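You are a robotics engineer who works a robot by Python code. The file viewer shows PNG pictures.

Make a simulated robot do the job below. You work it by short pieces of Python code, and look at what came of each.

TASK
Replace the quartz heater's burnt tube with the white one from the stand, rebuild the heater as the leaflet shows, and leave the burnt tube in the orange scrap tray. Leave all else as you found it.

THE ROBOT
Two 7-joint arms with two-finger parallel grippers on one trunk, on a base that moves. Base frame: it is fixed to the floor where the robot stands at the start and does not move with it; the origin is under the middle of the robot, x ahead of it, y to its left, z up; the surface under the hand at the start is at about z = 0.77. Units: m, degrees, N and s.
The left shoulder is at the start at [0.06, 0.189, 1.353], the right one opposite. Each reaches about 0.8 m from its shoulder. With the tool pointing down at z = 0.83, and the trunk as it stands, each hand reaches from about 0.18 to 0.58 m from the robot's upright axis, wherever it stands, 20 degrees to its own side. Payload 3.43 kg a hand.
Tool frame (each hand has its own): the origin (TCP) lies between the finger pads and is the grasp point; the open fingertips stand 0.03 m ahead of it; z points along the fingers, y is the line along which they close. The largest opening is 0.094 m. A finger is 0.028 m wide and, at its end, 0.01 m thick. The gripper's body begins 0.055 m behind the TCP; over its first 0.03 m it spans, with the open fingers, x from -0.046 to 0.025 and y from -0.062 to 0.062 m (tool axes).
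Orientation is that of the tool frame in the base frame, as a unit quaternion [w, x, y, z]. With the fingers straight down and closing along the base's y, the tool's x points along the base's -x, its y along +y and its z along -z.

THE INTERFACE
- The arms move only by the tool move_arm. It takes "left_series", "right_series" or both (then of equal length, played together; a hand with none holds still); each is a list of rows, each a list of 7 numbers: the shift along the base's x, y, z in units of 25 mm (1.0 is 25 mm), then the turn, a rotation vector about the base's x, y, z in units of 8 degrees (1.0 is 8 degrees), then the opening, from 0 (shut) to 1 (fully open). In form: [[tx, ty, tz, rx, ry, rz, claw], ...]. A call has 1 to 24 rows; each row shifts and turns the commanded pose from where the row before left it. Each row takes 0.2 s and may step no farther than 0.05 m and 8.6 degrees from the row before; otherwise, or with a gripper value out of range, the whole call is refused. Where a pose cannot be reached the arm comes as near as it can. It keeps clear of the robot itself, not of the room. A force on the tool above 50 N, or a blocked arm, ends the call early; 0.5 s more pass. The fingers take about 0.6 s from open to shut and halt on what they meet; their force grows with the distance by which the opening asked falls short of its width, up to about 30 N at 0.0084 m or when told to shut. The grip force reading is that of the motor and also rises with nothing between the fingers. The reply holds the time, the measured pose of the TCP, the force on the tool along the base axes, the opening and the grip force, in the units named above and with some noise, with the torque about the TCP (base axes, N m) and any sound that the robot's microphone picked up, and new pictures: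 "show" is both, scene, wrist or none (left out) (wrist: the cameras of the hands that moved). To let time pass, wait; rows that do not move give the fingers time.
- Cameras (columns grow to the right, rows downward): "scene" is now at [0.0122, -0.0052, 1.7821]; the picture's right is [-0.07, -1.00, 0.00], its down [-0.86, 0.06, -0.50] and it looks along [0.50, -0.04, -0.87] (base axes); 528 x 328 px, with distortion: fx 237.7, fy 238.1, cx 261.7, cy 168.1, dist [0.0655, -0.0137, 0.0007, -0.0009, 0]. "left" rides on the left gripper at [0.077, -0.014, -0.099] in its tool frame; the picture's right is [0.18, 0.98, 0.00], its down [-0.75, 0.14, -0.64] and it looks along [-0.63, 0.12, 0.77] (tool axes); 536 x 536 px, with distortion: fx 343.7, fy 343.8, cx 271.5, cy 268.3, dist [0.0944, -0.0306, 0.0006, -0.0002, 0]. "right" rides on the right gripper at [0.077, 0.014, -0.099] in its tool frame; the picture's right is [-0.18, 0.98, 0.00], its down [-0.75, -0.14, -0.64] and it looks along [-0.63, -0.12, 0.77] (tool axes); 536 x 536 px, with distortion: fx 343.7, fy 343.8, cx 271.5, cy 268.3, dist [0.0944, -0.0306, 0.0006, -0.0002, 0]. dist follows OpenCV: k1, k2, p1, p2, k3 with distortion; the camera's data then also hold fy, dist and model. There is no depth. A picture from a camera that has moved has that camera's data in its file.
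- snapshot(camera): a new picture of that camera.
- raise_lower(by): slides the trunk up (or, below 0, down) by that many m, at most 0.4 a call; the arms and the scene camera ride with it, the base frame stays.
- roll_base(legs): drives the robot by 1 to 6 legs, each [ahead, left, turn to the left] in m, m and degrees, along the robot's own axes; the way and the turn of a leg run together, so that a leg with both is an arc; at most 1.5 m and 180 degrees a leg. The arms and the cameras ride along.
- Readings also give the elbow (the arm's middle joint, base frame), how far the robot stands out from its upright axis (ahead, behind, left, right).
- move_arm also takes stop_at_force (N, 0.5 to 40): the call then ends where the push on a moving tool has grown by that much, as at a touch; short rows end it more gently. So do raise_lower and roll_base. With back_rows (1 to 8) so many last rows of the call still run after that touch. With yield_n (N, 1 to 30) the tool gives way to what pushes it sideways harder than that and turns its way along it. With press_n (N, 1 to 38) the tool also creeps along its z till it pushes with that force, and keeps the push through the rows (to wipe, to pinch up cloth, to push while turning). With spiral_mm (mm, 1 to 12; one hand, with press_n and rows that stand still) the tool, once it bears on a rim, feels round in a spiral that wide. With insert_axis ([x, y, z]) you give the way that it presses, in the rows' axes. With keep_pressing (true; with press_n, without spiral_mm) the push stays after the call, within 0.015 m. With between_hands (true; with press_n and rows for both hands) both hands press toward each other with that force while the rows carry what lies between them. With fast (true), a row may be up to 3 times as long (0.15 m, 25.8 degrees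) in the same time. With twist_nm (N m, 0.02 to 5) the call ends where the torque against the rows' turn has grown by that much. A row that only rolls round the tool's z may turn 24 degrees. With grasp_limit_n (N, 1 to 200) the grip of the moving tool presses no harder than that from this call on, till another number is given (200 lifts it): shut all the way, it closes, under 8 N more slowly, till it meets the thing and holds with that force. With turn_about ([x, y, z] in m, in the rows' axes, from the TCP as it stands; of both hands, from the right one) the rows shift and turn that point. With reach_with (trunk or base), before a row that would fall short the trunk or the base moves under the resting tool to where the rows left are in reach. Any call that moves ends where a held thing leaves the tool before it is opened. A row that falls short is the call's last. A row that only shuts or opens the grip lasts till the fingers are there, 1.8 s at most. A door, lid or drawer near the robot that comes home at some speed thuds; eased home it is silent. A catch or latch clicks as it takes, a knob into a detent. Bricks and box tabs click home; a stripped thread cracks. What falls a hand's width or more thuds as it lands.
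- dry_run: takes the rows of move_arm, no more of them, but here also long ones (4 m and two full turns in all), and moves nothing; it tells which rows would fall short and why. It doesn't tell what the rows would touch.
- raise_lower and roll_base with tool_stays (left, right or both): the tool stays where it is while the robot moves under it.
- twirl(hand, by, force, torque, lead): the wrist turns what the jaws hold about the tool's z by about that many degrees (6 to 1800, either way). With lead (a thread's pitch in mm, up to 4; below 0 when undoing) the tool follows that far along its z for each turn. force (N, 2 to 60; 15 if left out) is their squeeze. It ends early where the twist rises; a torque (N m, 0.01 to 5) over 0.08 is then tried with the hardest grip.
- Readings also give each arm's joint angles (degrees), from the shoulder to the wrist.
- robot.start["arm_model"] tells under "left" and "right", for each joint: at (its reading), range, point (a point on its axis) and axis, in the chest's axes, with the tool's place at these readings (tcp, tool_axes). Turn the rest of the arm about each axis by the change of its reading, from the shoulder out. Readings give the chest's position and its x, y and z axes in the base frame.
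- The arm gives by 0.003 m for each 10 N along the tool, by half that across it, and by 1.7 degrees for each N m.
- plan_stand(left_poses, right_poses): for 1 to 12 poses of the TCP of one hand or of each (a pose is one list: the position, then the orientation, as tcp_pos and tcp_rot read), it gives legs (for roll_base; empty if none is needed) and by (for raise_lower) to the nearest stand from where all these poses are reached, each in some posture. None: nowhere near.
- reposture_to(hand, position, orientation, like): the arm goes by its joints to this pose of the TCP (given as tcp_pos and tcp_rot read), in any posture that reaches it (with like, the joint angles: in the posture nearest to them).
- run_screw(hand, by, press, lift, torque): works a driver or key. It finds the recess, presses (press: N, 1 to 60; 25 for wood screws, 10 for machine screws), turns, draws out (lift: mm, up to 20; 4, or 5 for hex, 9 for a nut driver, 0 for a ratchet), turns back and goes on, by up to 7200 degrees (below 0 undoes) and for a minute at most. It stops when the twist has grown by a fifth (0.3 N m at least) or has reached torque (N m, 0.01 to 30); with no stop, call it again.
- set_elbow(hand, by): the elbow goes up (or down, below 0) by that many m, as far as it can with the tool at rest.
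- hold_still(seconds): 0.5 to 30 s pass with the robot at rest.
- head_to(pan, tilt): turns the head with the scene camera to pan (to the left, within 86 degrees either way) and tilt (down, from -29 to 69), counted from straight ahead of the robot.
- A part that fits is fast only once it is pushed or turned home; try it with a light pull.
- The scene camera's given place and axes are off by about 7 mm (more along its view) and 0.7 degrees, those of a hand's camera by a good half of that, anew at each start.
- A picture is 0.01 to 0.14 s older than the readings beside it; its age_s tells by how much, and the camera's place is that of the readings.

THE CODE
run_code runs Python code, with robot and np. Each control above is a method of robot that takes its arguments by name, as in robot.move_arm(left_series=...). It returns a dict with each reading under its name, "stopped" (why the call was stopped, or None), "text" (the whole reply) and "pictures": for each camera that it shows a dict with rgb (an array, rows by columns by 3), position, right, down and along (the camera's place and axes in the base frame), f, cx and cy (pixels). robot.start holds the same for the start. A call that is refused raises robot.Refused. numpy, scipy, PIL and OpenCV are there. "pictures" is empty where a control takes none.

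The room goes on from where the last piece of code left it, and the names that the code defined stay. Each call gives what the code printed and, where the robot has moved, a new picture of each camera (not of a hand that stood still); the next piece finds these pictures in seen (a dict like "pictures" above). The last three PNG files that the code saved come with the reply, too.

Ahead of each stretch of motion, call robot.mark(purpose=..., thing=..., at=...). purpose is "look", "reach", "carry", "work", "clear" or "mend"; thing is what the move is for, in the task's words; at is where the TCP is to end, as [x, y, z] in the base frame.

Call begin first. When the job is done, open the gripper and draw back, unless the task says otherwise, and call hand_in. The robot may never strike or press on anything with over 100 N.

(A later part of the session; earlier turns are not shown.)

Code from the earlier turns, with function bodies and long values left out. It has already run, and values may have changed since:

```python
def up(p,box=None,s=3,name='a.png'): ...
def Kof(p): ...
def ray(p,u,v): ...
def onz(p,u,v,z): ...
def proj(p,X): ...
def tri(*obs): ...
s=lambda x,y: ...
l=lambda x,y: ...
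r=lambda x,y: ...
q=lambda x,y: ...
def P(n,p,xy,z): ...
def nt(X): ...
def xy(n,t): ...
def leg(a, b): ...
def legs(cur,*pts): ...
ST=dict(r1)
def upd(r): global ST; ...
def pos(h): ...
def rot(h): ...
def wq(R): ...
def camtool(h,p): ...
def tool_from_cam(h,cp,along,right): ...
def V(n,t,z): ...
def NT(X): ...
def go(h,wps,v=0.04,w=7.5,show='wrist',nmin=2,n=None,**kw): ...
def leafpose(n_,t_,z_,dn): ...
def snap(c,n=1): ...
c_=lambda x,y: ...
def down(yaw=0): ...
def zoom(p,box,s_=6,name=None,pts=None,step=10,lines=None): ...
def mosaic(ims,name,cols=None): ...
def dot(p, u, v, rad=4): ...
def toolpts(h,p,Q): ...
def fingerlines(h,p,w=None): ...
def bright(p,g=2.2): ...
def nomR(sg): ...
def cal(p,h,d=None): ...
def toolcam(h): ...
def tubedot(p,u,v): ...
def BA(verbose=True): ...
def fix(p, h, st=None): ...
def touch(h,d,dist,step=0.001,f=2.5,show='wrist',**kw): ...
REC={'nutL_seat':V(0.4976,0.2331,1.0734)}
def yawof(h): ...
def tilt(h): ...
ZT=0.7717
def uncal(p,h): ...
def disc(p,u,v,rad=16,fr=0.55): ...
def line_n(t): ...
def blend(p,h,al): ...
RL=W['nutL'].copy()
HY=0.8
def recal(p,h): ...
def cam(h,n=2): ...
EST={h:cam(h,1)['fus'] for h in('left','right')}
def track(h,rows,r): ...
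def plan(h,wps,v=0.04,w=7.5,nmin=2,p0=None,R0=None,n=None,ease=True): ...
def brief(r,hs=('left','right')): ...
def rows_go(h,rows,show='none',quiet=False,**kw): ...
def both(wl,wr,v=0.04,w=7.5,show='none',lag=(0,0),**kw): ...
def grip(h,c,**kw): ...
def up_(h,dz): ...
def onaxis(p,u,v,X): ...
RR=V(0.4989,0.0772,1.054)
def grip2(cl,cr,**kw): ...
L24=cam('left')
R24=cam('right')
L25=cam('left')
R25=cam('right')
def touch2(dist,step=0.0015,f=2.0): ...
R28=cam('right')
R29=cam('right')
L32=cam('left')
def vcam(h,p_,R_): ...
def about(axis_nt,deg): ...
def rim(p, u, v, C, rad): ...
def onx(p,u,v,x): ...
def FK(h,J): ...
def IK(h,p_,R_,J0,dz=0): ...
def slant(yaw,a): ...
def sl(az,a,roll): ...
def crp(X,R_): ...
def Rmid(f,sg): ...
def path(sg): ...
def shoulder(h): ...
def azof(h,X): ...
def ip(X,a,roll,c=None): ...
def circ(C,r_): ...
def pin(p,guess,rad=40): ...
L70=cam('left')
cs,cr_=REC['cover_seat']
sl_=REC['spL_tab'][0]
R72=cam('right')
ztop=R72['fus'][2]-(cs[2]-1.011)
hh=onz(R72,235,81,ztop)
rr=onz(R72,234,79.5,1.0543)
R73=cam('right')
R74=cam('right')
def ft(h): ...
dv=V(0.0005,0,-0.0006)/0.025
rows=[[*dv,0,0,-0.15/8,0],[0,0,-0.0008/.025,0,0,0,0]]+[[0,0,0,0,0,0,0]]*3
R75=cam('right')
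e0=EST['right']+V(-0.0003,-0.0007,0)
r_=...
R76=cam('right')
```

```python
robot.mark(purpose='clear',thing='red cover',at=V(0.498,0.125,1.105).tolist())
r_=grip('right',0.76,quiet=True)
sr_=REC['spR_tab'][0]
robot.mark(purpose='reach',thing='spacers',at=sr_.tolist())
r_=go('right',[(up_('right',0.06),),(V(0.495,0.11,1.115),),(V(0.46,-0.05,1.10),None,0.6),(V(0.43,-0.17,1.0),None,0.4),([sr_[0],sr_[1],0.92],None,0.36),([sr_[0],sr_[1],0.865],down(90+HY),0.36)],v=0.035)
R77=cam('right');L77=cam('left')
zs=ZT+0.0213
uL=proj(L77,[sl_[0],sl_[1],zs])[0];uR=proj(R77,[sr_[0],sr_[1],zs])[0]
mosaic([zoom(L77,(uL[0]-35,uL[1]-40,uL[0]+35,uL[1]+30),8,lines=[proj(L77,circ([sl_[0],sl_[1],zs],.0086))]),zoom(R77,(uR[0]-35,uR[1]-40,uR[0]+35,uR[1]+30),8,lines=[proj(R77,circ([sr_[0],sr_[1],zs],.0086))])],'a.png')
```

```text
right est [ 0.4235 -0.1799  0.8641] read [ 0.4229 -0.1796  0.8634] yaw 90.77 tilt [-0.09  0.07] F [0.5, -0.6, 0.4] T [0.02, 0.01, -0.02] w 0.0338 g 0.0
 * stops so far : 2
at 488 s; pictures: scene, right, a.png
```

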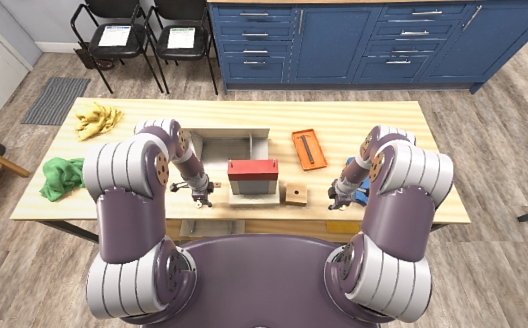

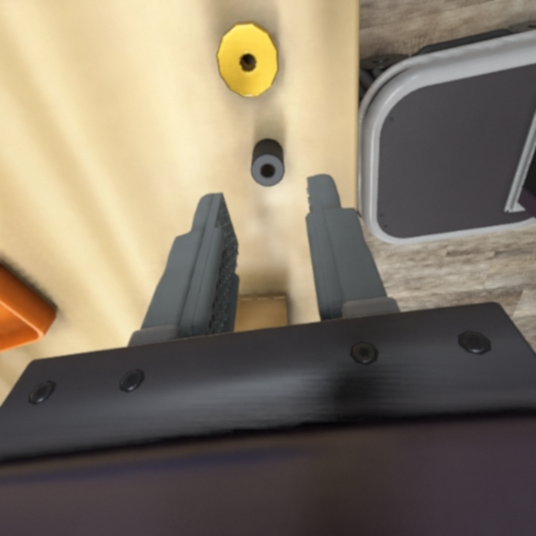

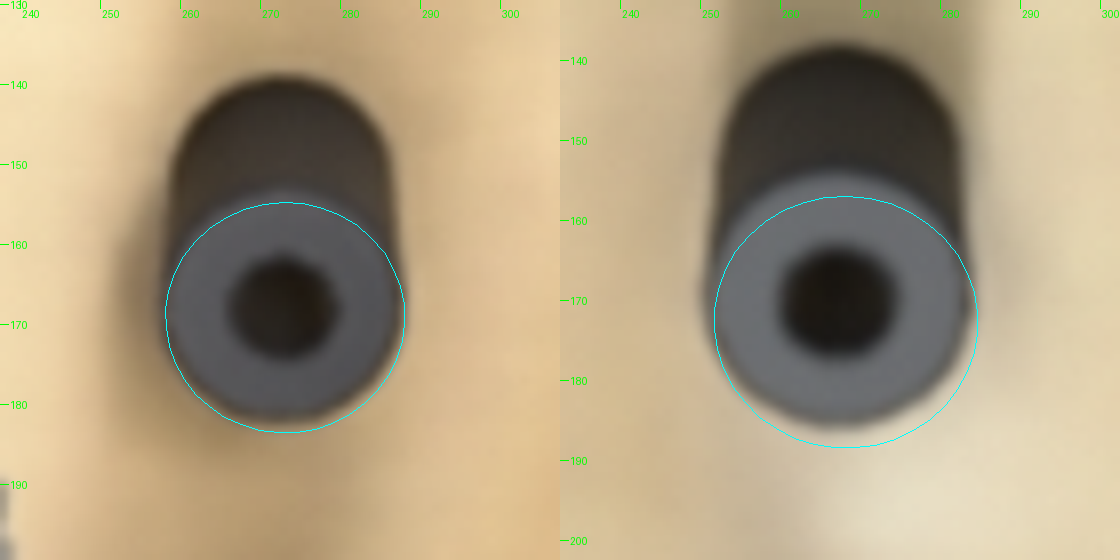

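```python
SL=onz(L77,272.8,168,zs);SR=onz(R77,267.2,170.2,zs);print(NT(SL),NT(SR))
r_=both([([SL[0],SL[1],0.83],down(-89.3),0.35),([SL[0],SL[1],0.8048],None,0.33)],[([SR[0],SR[1],0.83],down(90+HY),0.35),([SR[0],SR[1],0.8052],None,0.33)],v=0.014)
r_=grip2(0,0,grasp_limit_n=15)
L78=cam('left');R78=cam('right');offL=EST['left'][2]-ZT;offR=EST['right'][2]-ZT
mosaic([zoom(p,(235,180,315,270),6) for p in(L78,L25,R78,R25)],'a.png',2)
robot.mark(purpose='carry',thing='spacers',at=[RL[0],RL[1],1.011+offL])
r_=both([(up_('left',0.05),),(V(0.45,0.34,1.04),),(V(0.485,0.27,1.12),),([RL[0],RL[1],1.115],down(-89.3))],
        [(up_('right',0.05),),(V(0.44,-0.14,1.03),),(V(0.485,0.02,1.12),),([RR[0],RR[1],1.115],down(90+HY))],v=0.035)
L79=cam('left');R79=cam('right')
mosaic([zoom(L79,(235,140,315,270),6,pts=proj(L79,[[RL[0],RL[1],1.0545]])),zoom(R79,(235,130,315,260),6,pts=proj(R79,[[RR[0],RR[1],1.0545]]))],'b.png',2)
```

```text
[0.4363 0.3512 0.793 ] [ 0.4241 -0.1817  0.793 ]
left est [0.4361 0.351  0.8048] read [0.4364 0.3504 0.8046] yaw -89.14 tilt [-0.16 -0.02] F [0.7, -0.2, -0.1] T [0.03, 0.03, -0.01] w 0.0304 g 0.0
right est [ 0.425  -0.1815  0.8058] read [ 0.4265 -0.1819  0.8062] yaw 91.02 tilt [0.06 0.25] F [0.0, 0.2, -0.3] T [-0.01, -0.02, 0.0] w 0.0318 g 0.1
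 * stops so far : 2
left est [0.4357 0.3509 0.8051] read [0.436  0.3503 0.8051] yaw -89.14 tilt [-0.09  0.07] F [-0.22, 0.22, -0.1] T [0.01, 0.0, 0.02] w 0.0171 g 14.4
right est [ 0.4255 -0.1816  0.8061] read [ 0.4269 -0.182   0.8063] yaw 90.86 tilt [-0.1   0.23] F [0.11, 0.64, -0.02] T [-0.01, -0.01, -0.01] w 0.0172 g 13.9
 * stops so far : 2
left est [0.4964 0.2326 1.1151] read [0.4961 0.2326 1.1154] yaw -89.14 tilt [ 0.09 -0.07] F [-0.6, 0.5, 0.1] T [-0.02, -0.02, -0.02] w 0.0171 g 14.3
right est [0.4975 0.0764 1.1157] read [0.4956 0.0754 1.1168] yaw 90.61 tilt [ 0.09 -0.07] F [-0.9, -0.1, 0.6] T [0.02, 0.03, 0.0] w 0.0172 g 14.2
 * stops so far : 2
at 495 s; pictures: scene, right, left, a.png, b.png
```

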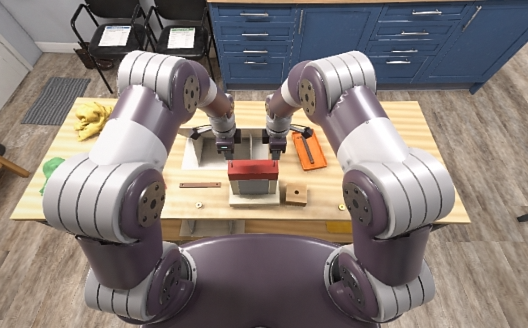

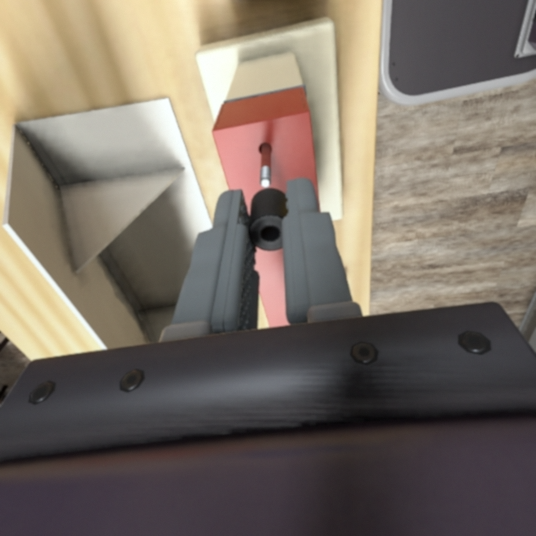

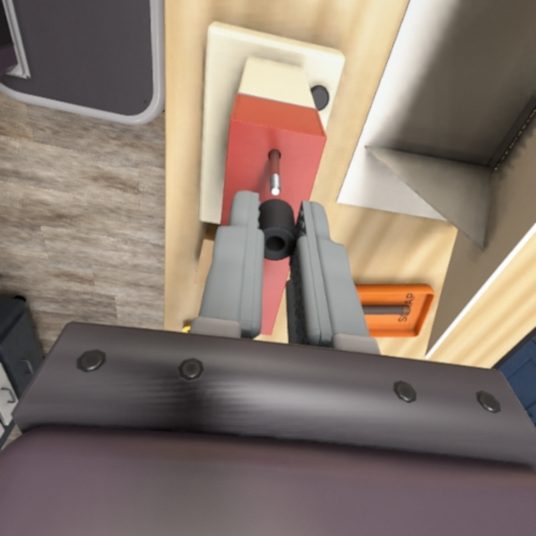

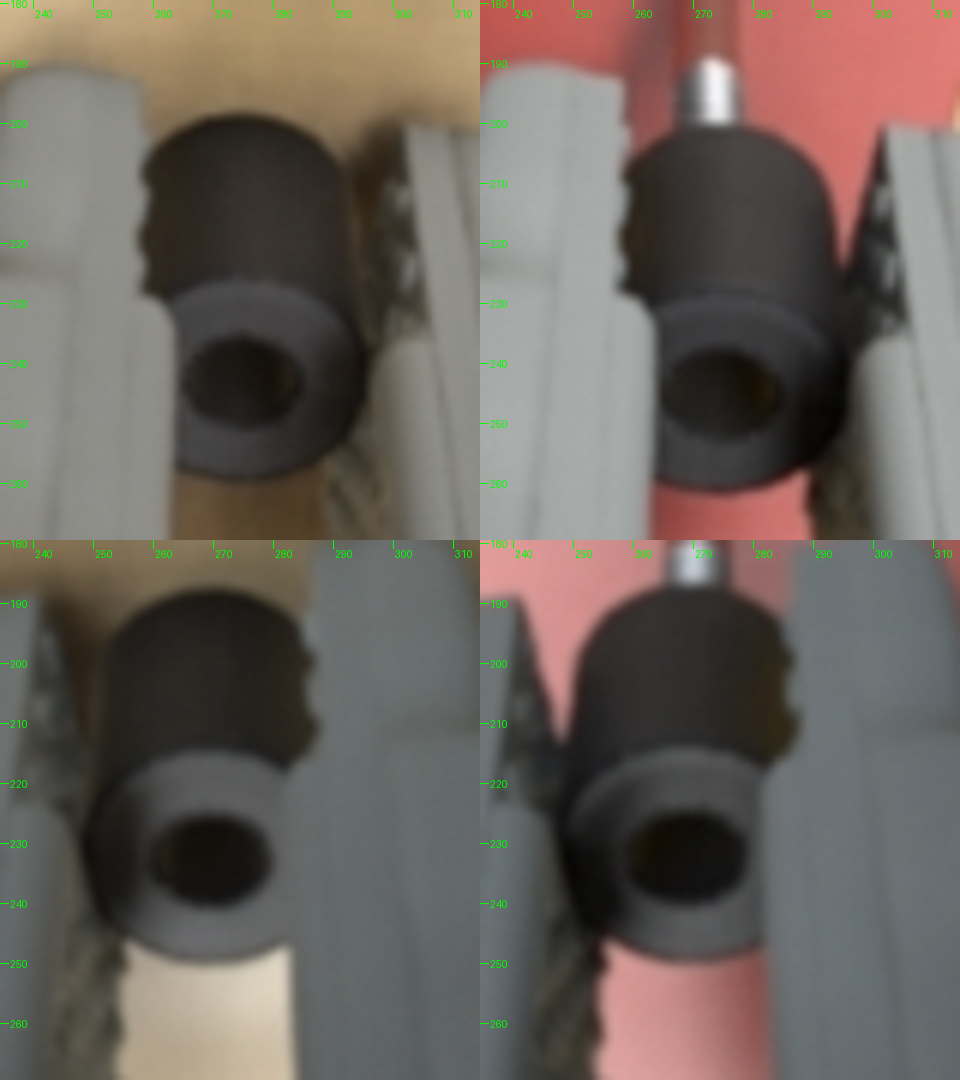

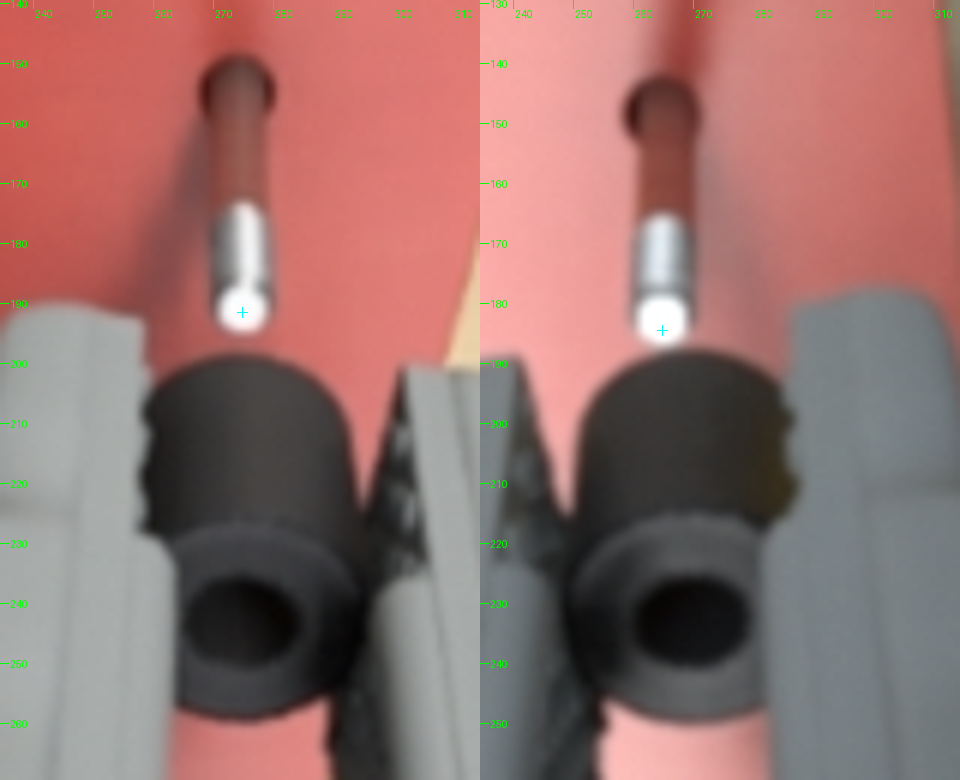

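```python
def rel(p,uvpart,zpart,uvrod,zrod=1.0545):
    a=onz(p,*uvpart,zpart);b_=onz(p,*uvrod,zrod);d=(b_-a)*[1,1,0];print('part',NT(a),'rod',NT(b_),'d',NT(d));return d
dL=rel(L79,(274.7,243),L79['fus'][2]-offL+.0213,(274.9,191));dR=rel(R79,(269.3,233),R79['fus'][2]-offR+.0213,(264.8,182.8))
tL=L79['fus']+dL;tR=R79['fus']+dR;print(NT(tL),NT(tR))
r_=both([([tL[0],tL[1],1.0545+offL+0.004],down(-89.3))],[([tR[0],tR[1],1.0545+offR+0.004],down(90+HY))],v=0.008)
L80=cam('left');R80=cam('right')
mosaic([zoom(L80,(235,140,315,270),6,lines=[proj(L80,[[RL[0],RL[1],1.011],[RL[0],RL[1],1.0545]])]),zoom(R80,(235,130,315,260),6,lines=[proj(R80,[[RR[0],RR[1],1.011],[RR[0],RR[1],1.0545]])]),zoom(L25,(235,140,315,270),6),zoom(R25,(235,130,315,260),6)],'b.png',4)
```

```text
part [0.4955 0.2353 1.1031] rod [0.4965 0.233  1.0545] d [ 0.001  -0.0023 -0.    ]
part [0.4959 0.074  1.1034] rod [0.4988 0.0762 1.0545] d [ 0.0028  0.0022 -0.    ]
[0.4971 0.2303 1.1152] [0.499  0.0778 1.1164]
left est [0.4975 0.2306 1.0918] read [0.4987 0.2307 1.092 ] yaw -89.56 tilt [0. 0.] F [-0.4, 0.2, -0.4] T [0.04, -0.03, 0.0] w 0.0171 g 14.7
right est [0.4995 0.0777 1.093 ] read [0.4997 0.0778 1.0931] yaw 90.61 tilt [ 0.09 -0.07] F [0.4, 0.0, -0.3] T [-0.05, 0.02, 0.02] w 0.0172 g 14.2
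 * stops so far : 2
at 497 s; pictures: scene, right, left, b.png
```

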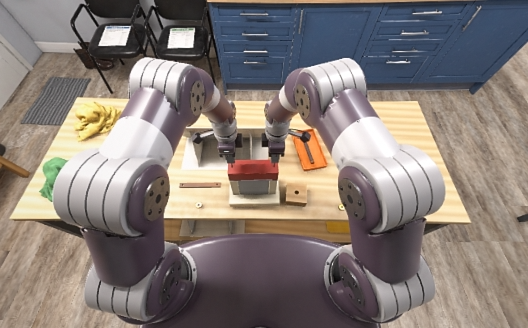

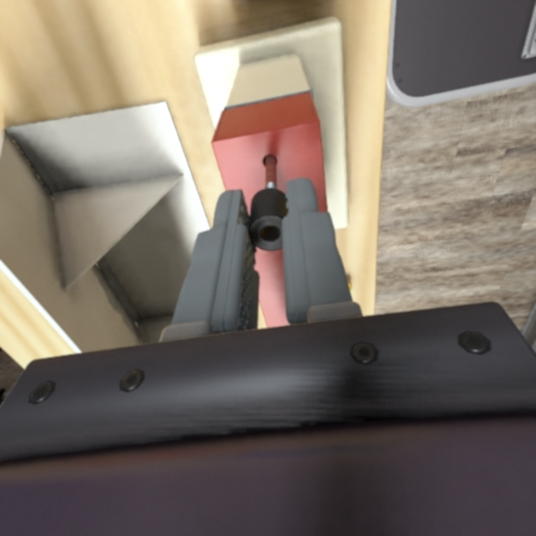

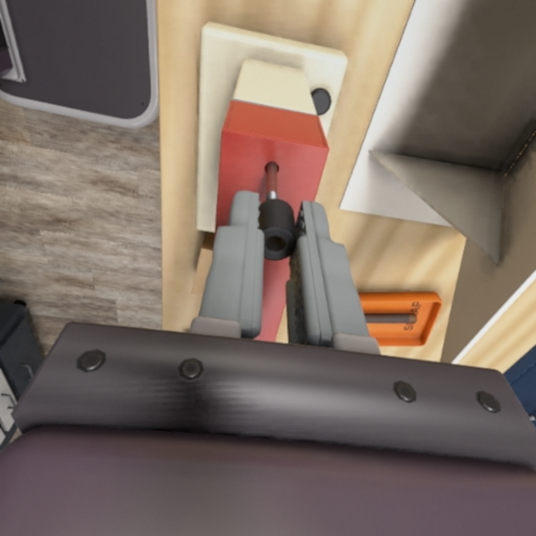

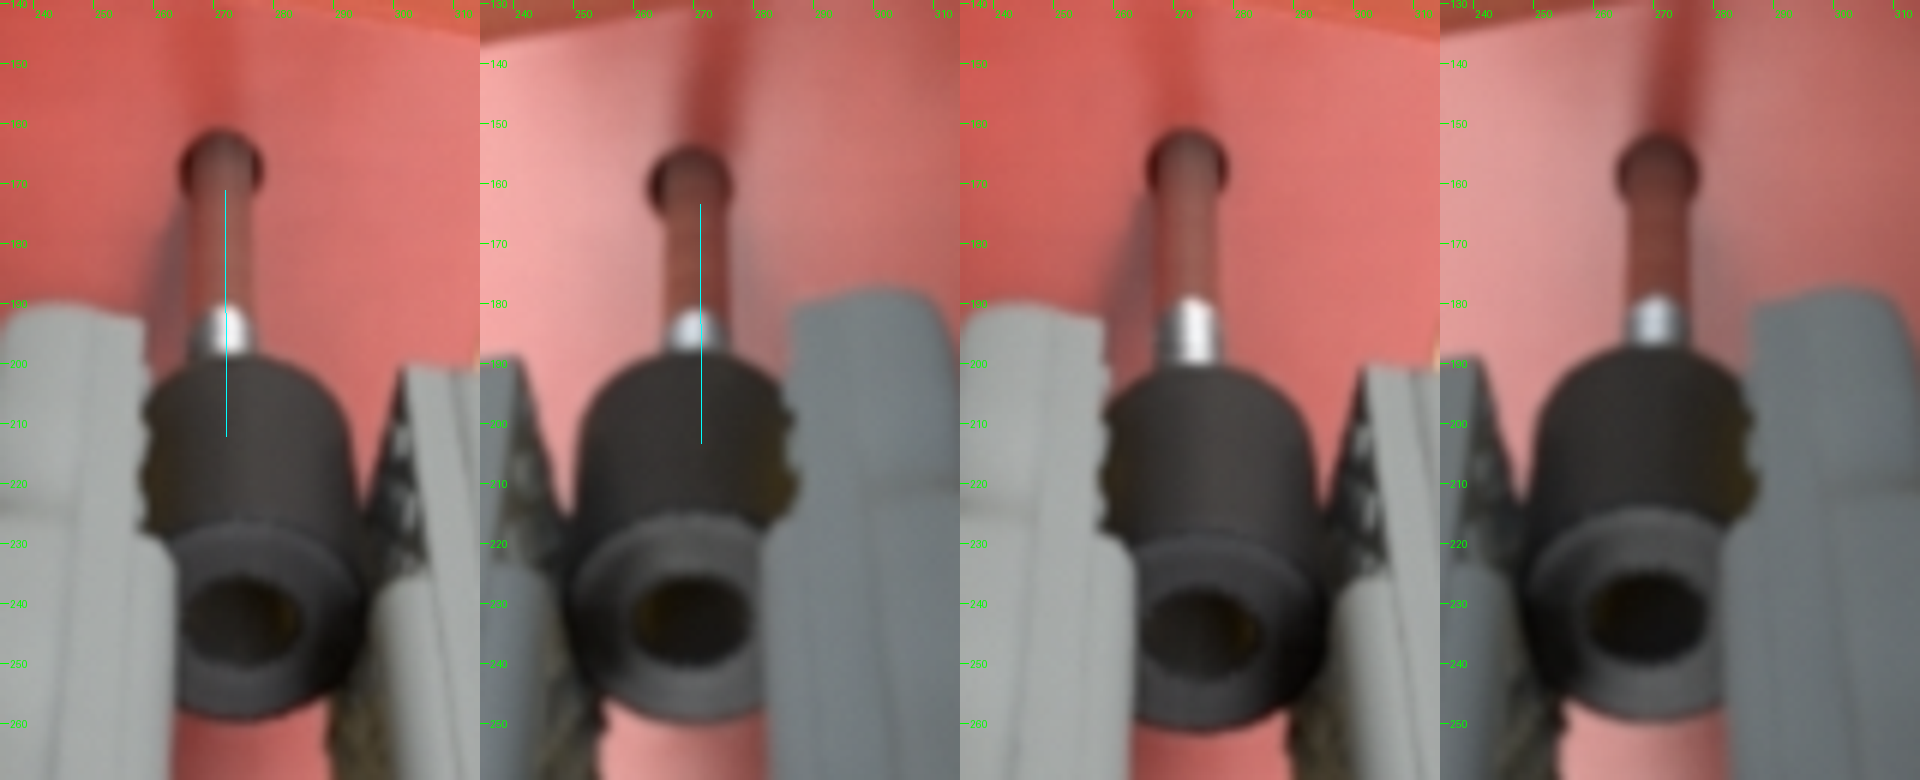

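```python
L25=recal(L25,'left');L24=recal(L24,'left')
d0=rel(L25,(275,245),L25['fus'][2]-0.0324+.0213,(272.3,167.3),1.011)
d1=rel(L80,(274.7,243),L80['fus'][2]-offL+.0213,(271.3,167.5),1.011)
eL=EST['left']+V(-0.0011,0.0009,0);eR=EST['right']+V(-0.0003,0,0)
r_=both([(eL+[0,0,-0.002],),(eL+[0,0,-0.012],)],[(eR+[0,0,-0.002],),(eR+[0,0,-0.012],)],v=0.0015,stop_at_force=3)
if not r_['stopped']:
    r_=both([([eL[0],eL[1],1.011+offL+0.003],)],[([eR[0],eR[1],1.011+offR+0.003],)],v=0.0045,stop_at_force=4)
    if not r_['stopped']: r_=touch2(0.007,step=0.0014,f=2.5)
L81=cam('left');R81=cam('right');print(EST['left'][2]-offL,EST['right'][2]-offR)
mosaic([zoom(p,(225,160,325,310),4,step=20) for p in(L81,L24,R81,R24)],'a.png',4)
```

```text
part [0.4969 0.2333 1.0841] rod [0.4964 0.2331 1.011 ] d [-0.0006 -0.0001 -0.    ]
part [0.4974 0.2336 1.0796] rod [0.4958 0.2347 1.011 ] d [-0.0016  0.001  -0.    ]
STOPPED stopped in row 3 (left hand): the force on the tool changed by as much as was asked; the commanded pose now lies on the row's line, as far along as the tool got
left est [0.4977 0.2313 1.0917] read [0.498  0.2317 1.092 ] yaw -89.56 tilt [0. 0.] F [0.1, -0.3, -0.3] T [0.02, 0.0, 0.02] w 0.0171 g 15.2
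right est [0.4997 0.0783 1.0927] read [0.499  0.0787 1.0933] yaw 90.61 tilt [ 0.09 -0.07] F [0.1, 0.6, -0.8] T [-0.02, 0.01, 0.02] w 0.0172 g 14.1
 * stops so far : 2
1.05828704047699 1.058362484781607
at 498 s; pictures: scene, a.png
```

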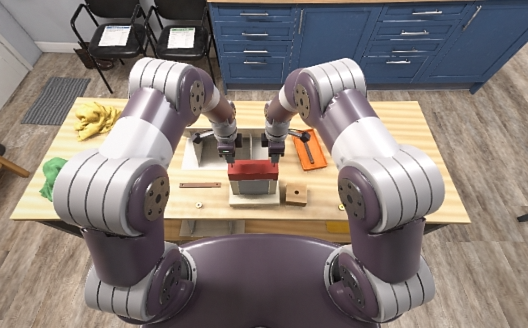

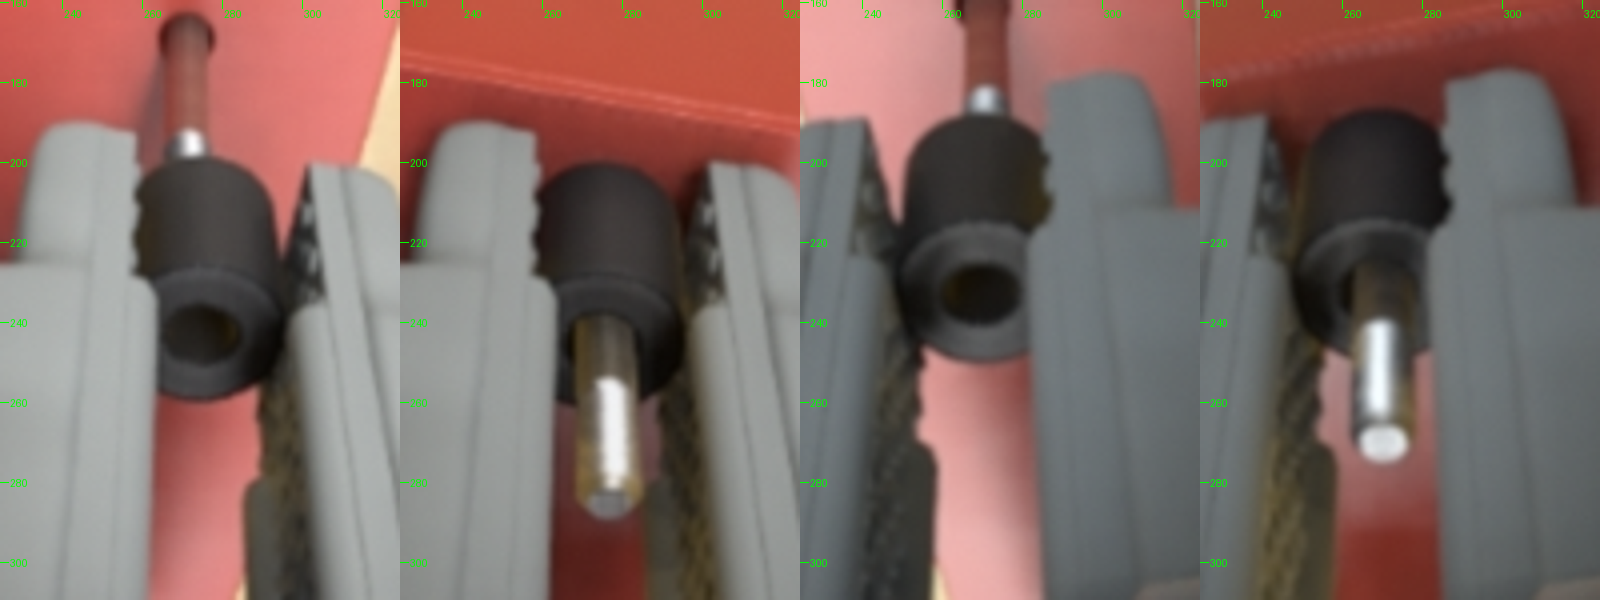

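```python
mosaic([zoom(L81,(245,155,305,265),8),zoom(R81,(240,145,300,255),8)],'b.png')
d1=rel(L81,(274.7,243),L81['fus'][2]-offL+.0213,(271.0,168.7),1.011)
z3=[[0,0,0,0,0,0,0]]*3
a=[[*(V(-0.0006,0.0002,-0.001)/.025),0,0,0,0],[*(V(-0.0005,0,-0.001)/.025),0,0,0,0],[0,0,-.001/.025,0,0,0,0],[0,0,-.001/.025,0,0,0,0]]+z3
b_=[[*(V(-0.0002,-0.0003,-0.001)/.025),0,0,0,0]]+[[0,0,-.001/.025,0,0,0,0]]*3+z3
r_=upd(robot.move_arm(left_series=a,right_series=b_,show='none'));track('left',a,r_);track('right',b_,r_);brief(r_);print(ft('left'),ft('right'))
L82=cam('left');R82=cam('right')
mosaic([zoom(L82,(245,155,305,265),8),zoom(R82,(240,145,300,255),8)],'a.png')
```

```text
part [0.4973 0.2347 1.0796] rod [0.4957 0.235  1.011 ] d [-0.0016  0.0003 -0.    ]
left est [0.4966 0.2314 1.0873] read [0.4968 0.2309 1.0874] yaw -89.56 tilt [0. 0.] F [0.32, -0.36, -0.04] T [-0.01, -0.02, 0.0] w 0.0171 g 15.1
right est [0.4995 0.0785 1.0908] read [0.4988 0.079  1.0931] yaw 90.69 tilt [ 0.18 -0.15] F [-0.45, -1.4, 11.74] T [-0.1, 0.06, -0.04] w 0.0172 g 14.4
 * stops so far : 2
('F', array([ 0.38, -0.3 , -0.04]), 'T', array([-0.01, -0.02,  0.  ])) ('F', array([-0.2 , -1.46, 11.74]), 'T', array([-0.11,  0.04, -0.04]))
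at 499 s; pictures: scene, left, b.png, a.png
```

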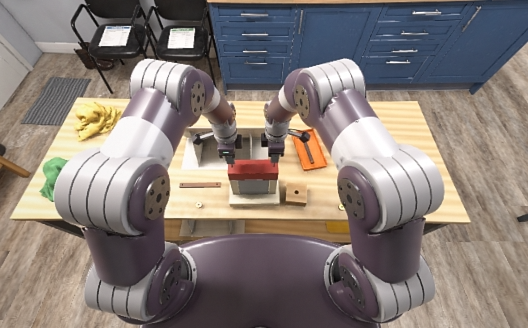

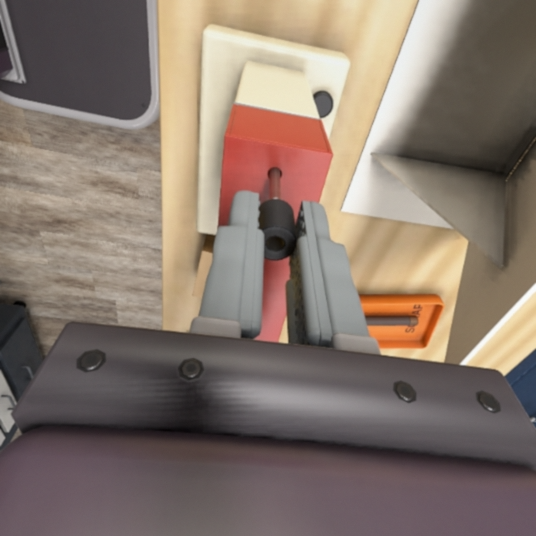

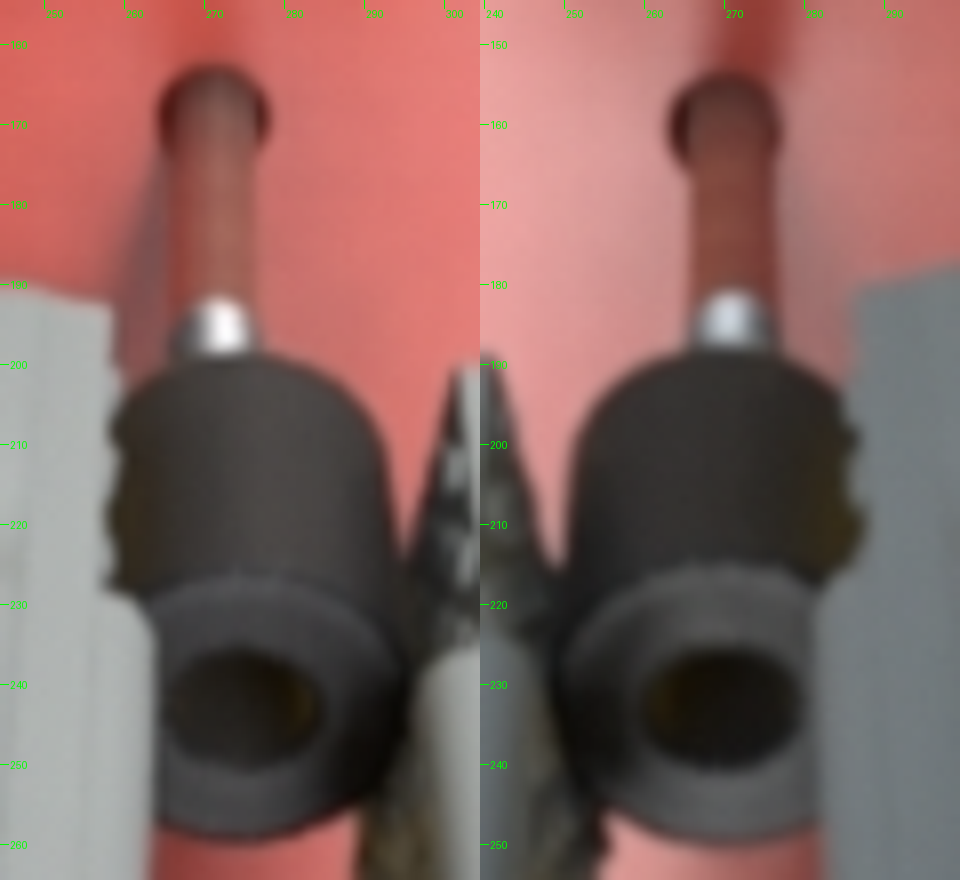

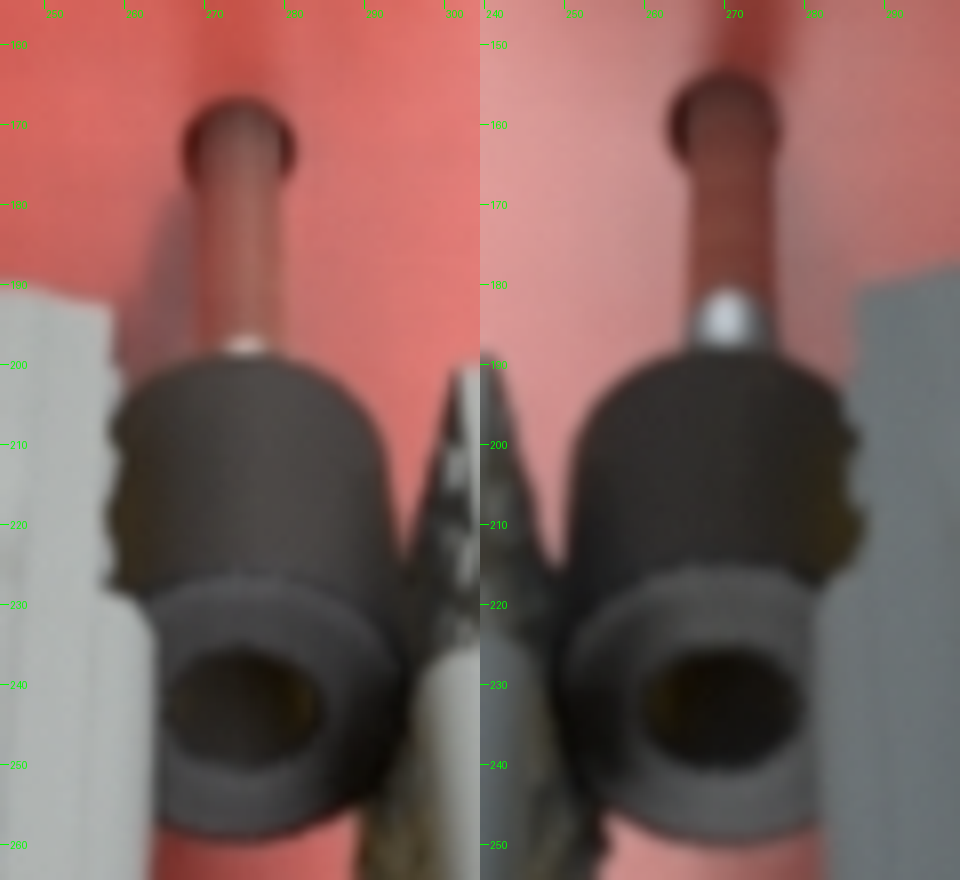

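```python
R24=recal(R24,'right');R25=recal(R25,'right')
ax_=onz(R24,268.7,270,1.0545);print('R24 rod',NT(ax_),'sp top',NT(onaxis(R24,268.5,231.5,ax_)),'sp bottom',rim(R24,269,186.5,ax_,.0086),'tcp',NT(R24['fus']))
ax_=onz(L24,276,285.5,1.0545);print('L24 rod',NT(ax_),'sp top',NT(onaxis(L24,275,245,ax_)),'sp bottom',rim(L24,275,199.7,ax_,.0086),'tcp',NT(L24['fus']))
for nm,p,hole,thr in[('R79',R79,(264.8,148.3),(264.8,165)),('R82',R82,(269.9,160.6),(270,180.8)),('L79',L79,(274,155),(274.7,173)),('L82',L82,(274.3,173),(275,196.5))]:
    a_=onz(p,*hole,1.011);print(nm,NT(a_),'thread start',rim(p,*thr,a_,.003),NT(p['fus']))
print(NT(onaxis(R79,264.8,182.8,onz(R79,264.8,148.3,1.011))),NT(onaxis(L79,274.9,191,onz(L79,274,155,1.011))))
print(NT(onz(R82,269.5,233,R82['fus'][2]-offR+.0213)))
print(NT(tri((R79,264.8,182.8),(R24,268.7,270),(R28,238.3,70.5),(L70,251.3,333),(L32,246.5,325))[0]))
```

```text
R24 rod [0.4996 0.0761 1.0545] sp top [0.4998 0.076  1.0309] sp bottom 1.0095282967841746 tcp [0.4995 0.0777 1.045 ]
L24 rod [0.4963 0.2324 1.0545] sp top [0.4962 0.2324 1.0302] sp bottom 1.0082889778791544 tcp [0.4963 0.2316 1.0434]
R79 [0.4992 0.0754 1.011 ] thread start 1.0416218679647067 [0.4962 0.0756 1.1164]
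R82 [0.4993 0.0769 1.011 ] thread start 1.041459153840509 [0.4995 0.0791 1.093 ]
L79 [0.4962 0.2339 1.011 ] thread start 1.042108439686318 [0.4961 0.2326 1.1152]
L82 [0.4961 0.2344 1.011 ] thread start 1.0425059637207874 [0.4965 0.2313 1.0869]
[0.4986 0.0755 1.056 ] [0.4963 0.234  1.0564]
[0.4993 0.0774 1.0799]
[0.4988 0.0767 1.0539]
at 499 s; pictures: none, as the robot has not moved
```

```python
robot.mark(purpose='mend',thing='right spacer',at=[RR[0],RR[1],1.0455])
rows=[[0,0,.002/.025,0,0,0,0],[0,0,.002/.025,0,0,0,0],[*(V(-0.0005,-0.0012,0.0003)/.025),0,0,0,0],[0,0,0,0,0,0,0]]
r_=rows_go('right',rows);EST['right']=cam('right',1)['fus']
R83=cam('right')
r_=touch('right',[0,0,-1],0.012,step=0.0012,f=3)
R84=cam('right')
mosaic([zoom(R83,(240,145,300,255),8),zoom(R84,(240,145,300,255),8)],'a.png')
```

```text
right est [0.499  0.0775 1.0933] read [0.4989 0.0775 1.0911] yaw 90.69 tilt [ 0.09 -0.07] F [0.3, -0.8, 0.2] T [0.01, -0.01, 0.01] w 0.0172 g 13.7
 * stops so far : 2
right est [0.4988 0.0772 1.0798] read [0.4977 0.0768 1.0801] yaw 90.61 tilt [ 0.09 -0.07] F [0.1, -0.6, -0.6] T [0.03, 0.0, -0.02] w 0.0172 g 14.4
 * stops so far : 2
at 503 s; pictures: scene, right, a.png
```

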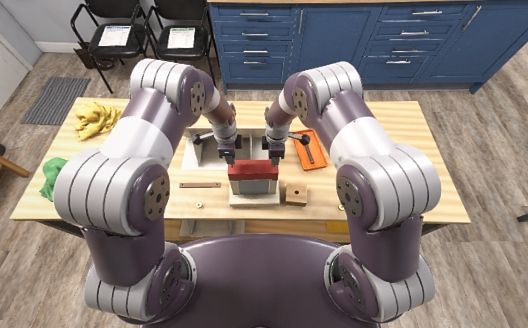

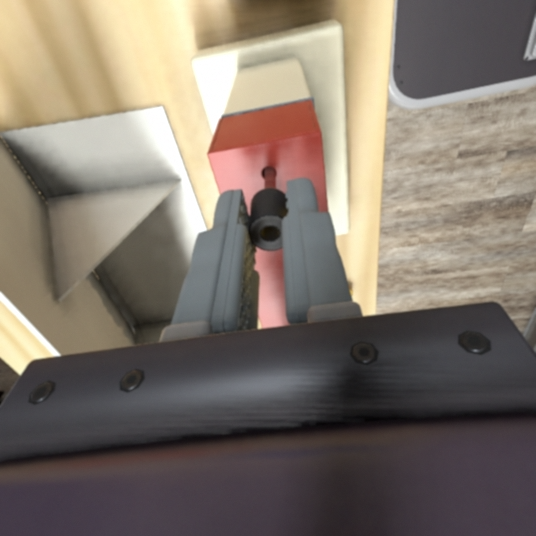

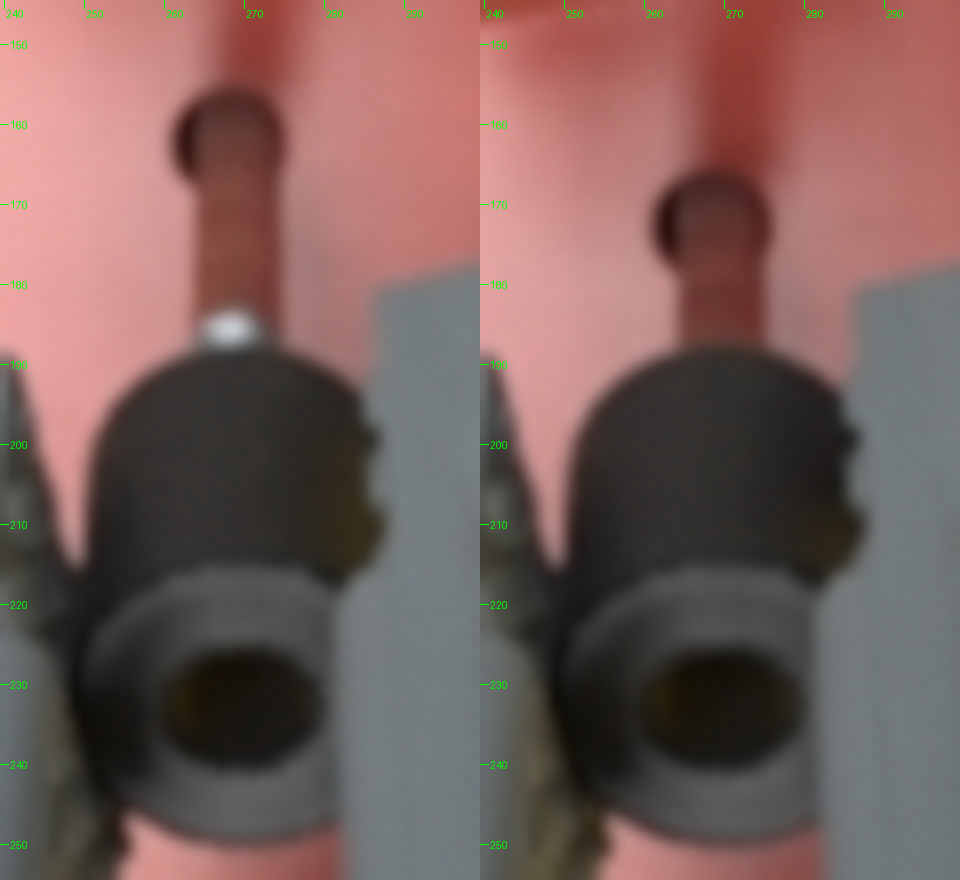

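```python
robot.mark(purpose='carry',thing='spacers',at=[RL[0],RL[1],1.011+offL])
eL=EST['left'];eR=EST['right']
r_=both([([eL[0],eL[1],1.011+offL+0.003],)],[([eR[0],eR[1],1.011+offR+0.003],)],v=0.0045,stop_at_force=4)
if not r_['stopped']: r_=touch2(0.007,step=0.0014,f=2.5)
L85=cam('left');R85=cam('right');print(EST['left'][2]-offL,EST['right'][2]-offR)
mosaic([zoom(p,(225,160,325,310),4,step=20) for p in(L85,L24,R85,R24)],'a.png',4)
```

```text
STOPPED stopped in row 6 (right hand): the force on the tool changed by as much as was asked; the commanded pose now lies on the row's line, as far along as the tool got
left est [0.4964 0.2315 1.0717] read [0.4973 0.2312 1.0718] yaw -89.56 tilt [0. 0.] F [-0.4, 0.3, 0.0] T [0.0, -0.01, 0.01] w 0.0171 g 14.1
right est [0.499  0.0773 1.0675] read [0.4988 0.0774 1.0676] yaw 90.69 tilt [ 0.09 -0.07] F [-0.5, -0.5, 0.5] T [-0.03, 0.02, -0.01] w 0.0172 g 14.0
 * stops so far : 2
1.0383164412415506 1.0331752924476807
at 505 s; pictures: scene, right, left, a.png
```

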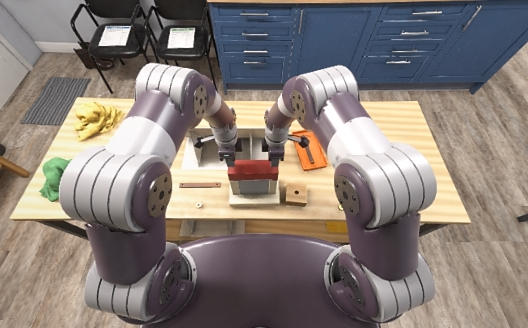

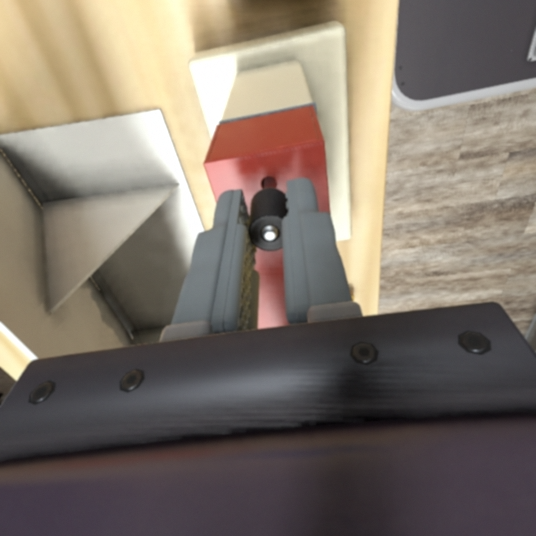

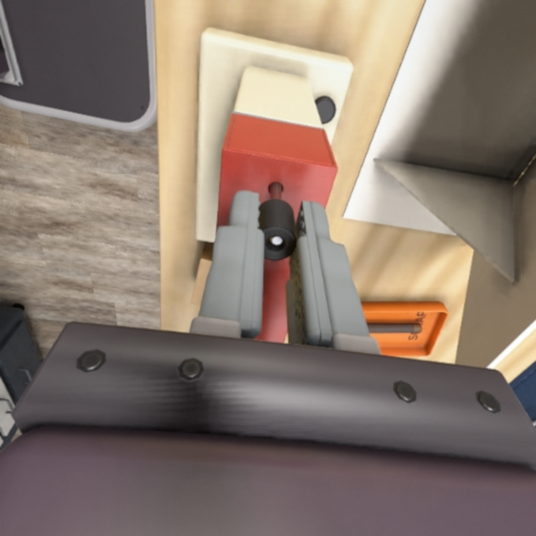

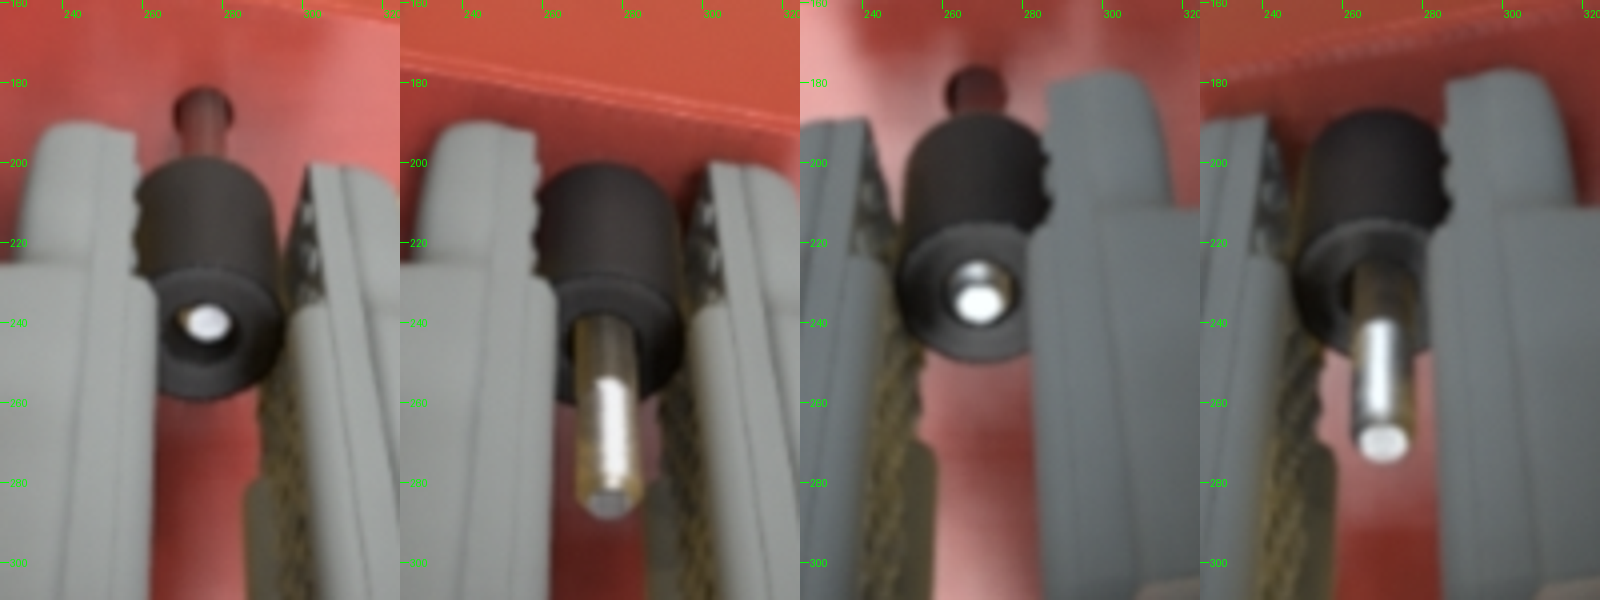

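```python
eL=EST['left']+V(0.0004,0,0);eR=EST['right']+V(0,0.0002,0)
r_=both([([eL[0],eL[1],1.011+offL+0.003],)],[([eR[0],eR[1],1.011+offR+0.003],)],v=0.0035,stop_at_force=7)
if not r_['stopped']: r_=touch2(0.007,step=0.0014,f=4)
L85=cam('left');R85=cam('right');print(EST['left'][2]-offL,EST['right'][2]-offR)
mosaic([zoom(p,(225,160,325,310),4,step=20) for p in(L85,L24,R85,R24)],'a.png',4)
```

```text
left est [0.4961 0.2316 1.0469] read [0.4955 0.2314 1.0464] yaw -89.56 tilt [0.16 0.01] F [0.1, 0.3, -0.3] T [-0.02, 0.0, -0.02] w 0.0171 g 15.2
right est [0.4987 0.0773 1.0483] read [0.4983 0.0768 1.0484] yaw 90.61 tilt [ 0.09 -0.07] F [1.5, -0.5, 0.9] T [-0.02, -0.03, 0.01] w 0.0172 g 14.1
 * stops so far : 2
STOPPED stopped in row 4 (left hand): the force on the tool changed by as much as was asked; the commanded pose now lies on the row's line, as far along as the tool got
left est [0.4962 0.2322 1.0446] read [0.4972 0.2329 1.0445] yaw -89.56 tilt [0. 0.] F [0.6, 0.4, 0.6] T [0.0, -0.02, 0.01] w 0.0171 g 14.6
right est [0.4987 0.0773 1.0466] read [0.4982 0.0771 1.0466] yaw 90.69 tilt [ 0.09 -0.07] F [0.7, -0.3, 0.0] T [-0.01, -0.02, 0.01] w 0.0172 g 14.0
 * stops so far : 2
1.0112164412415507 1.0122952924476805
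at 509 s; pictures: scene, right, left, a.png
```

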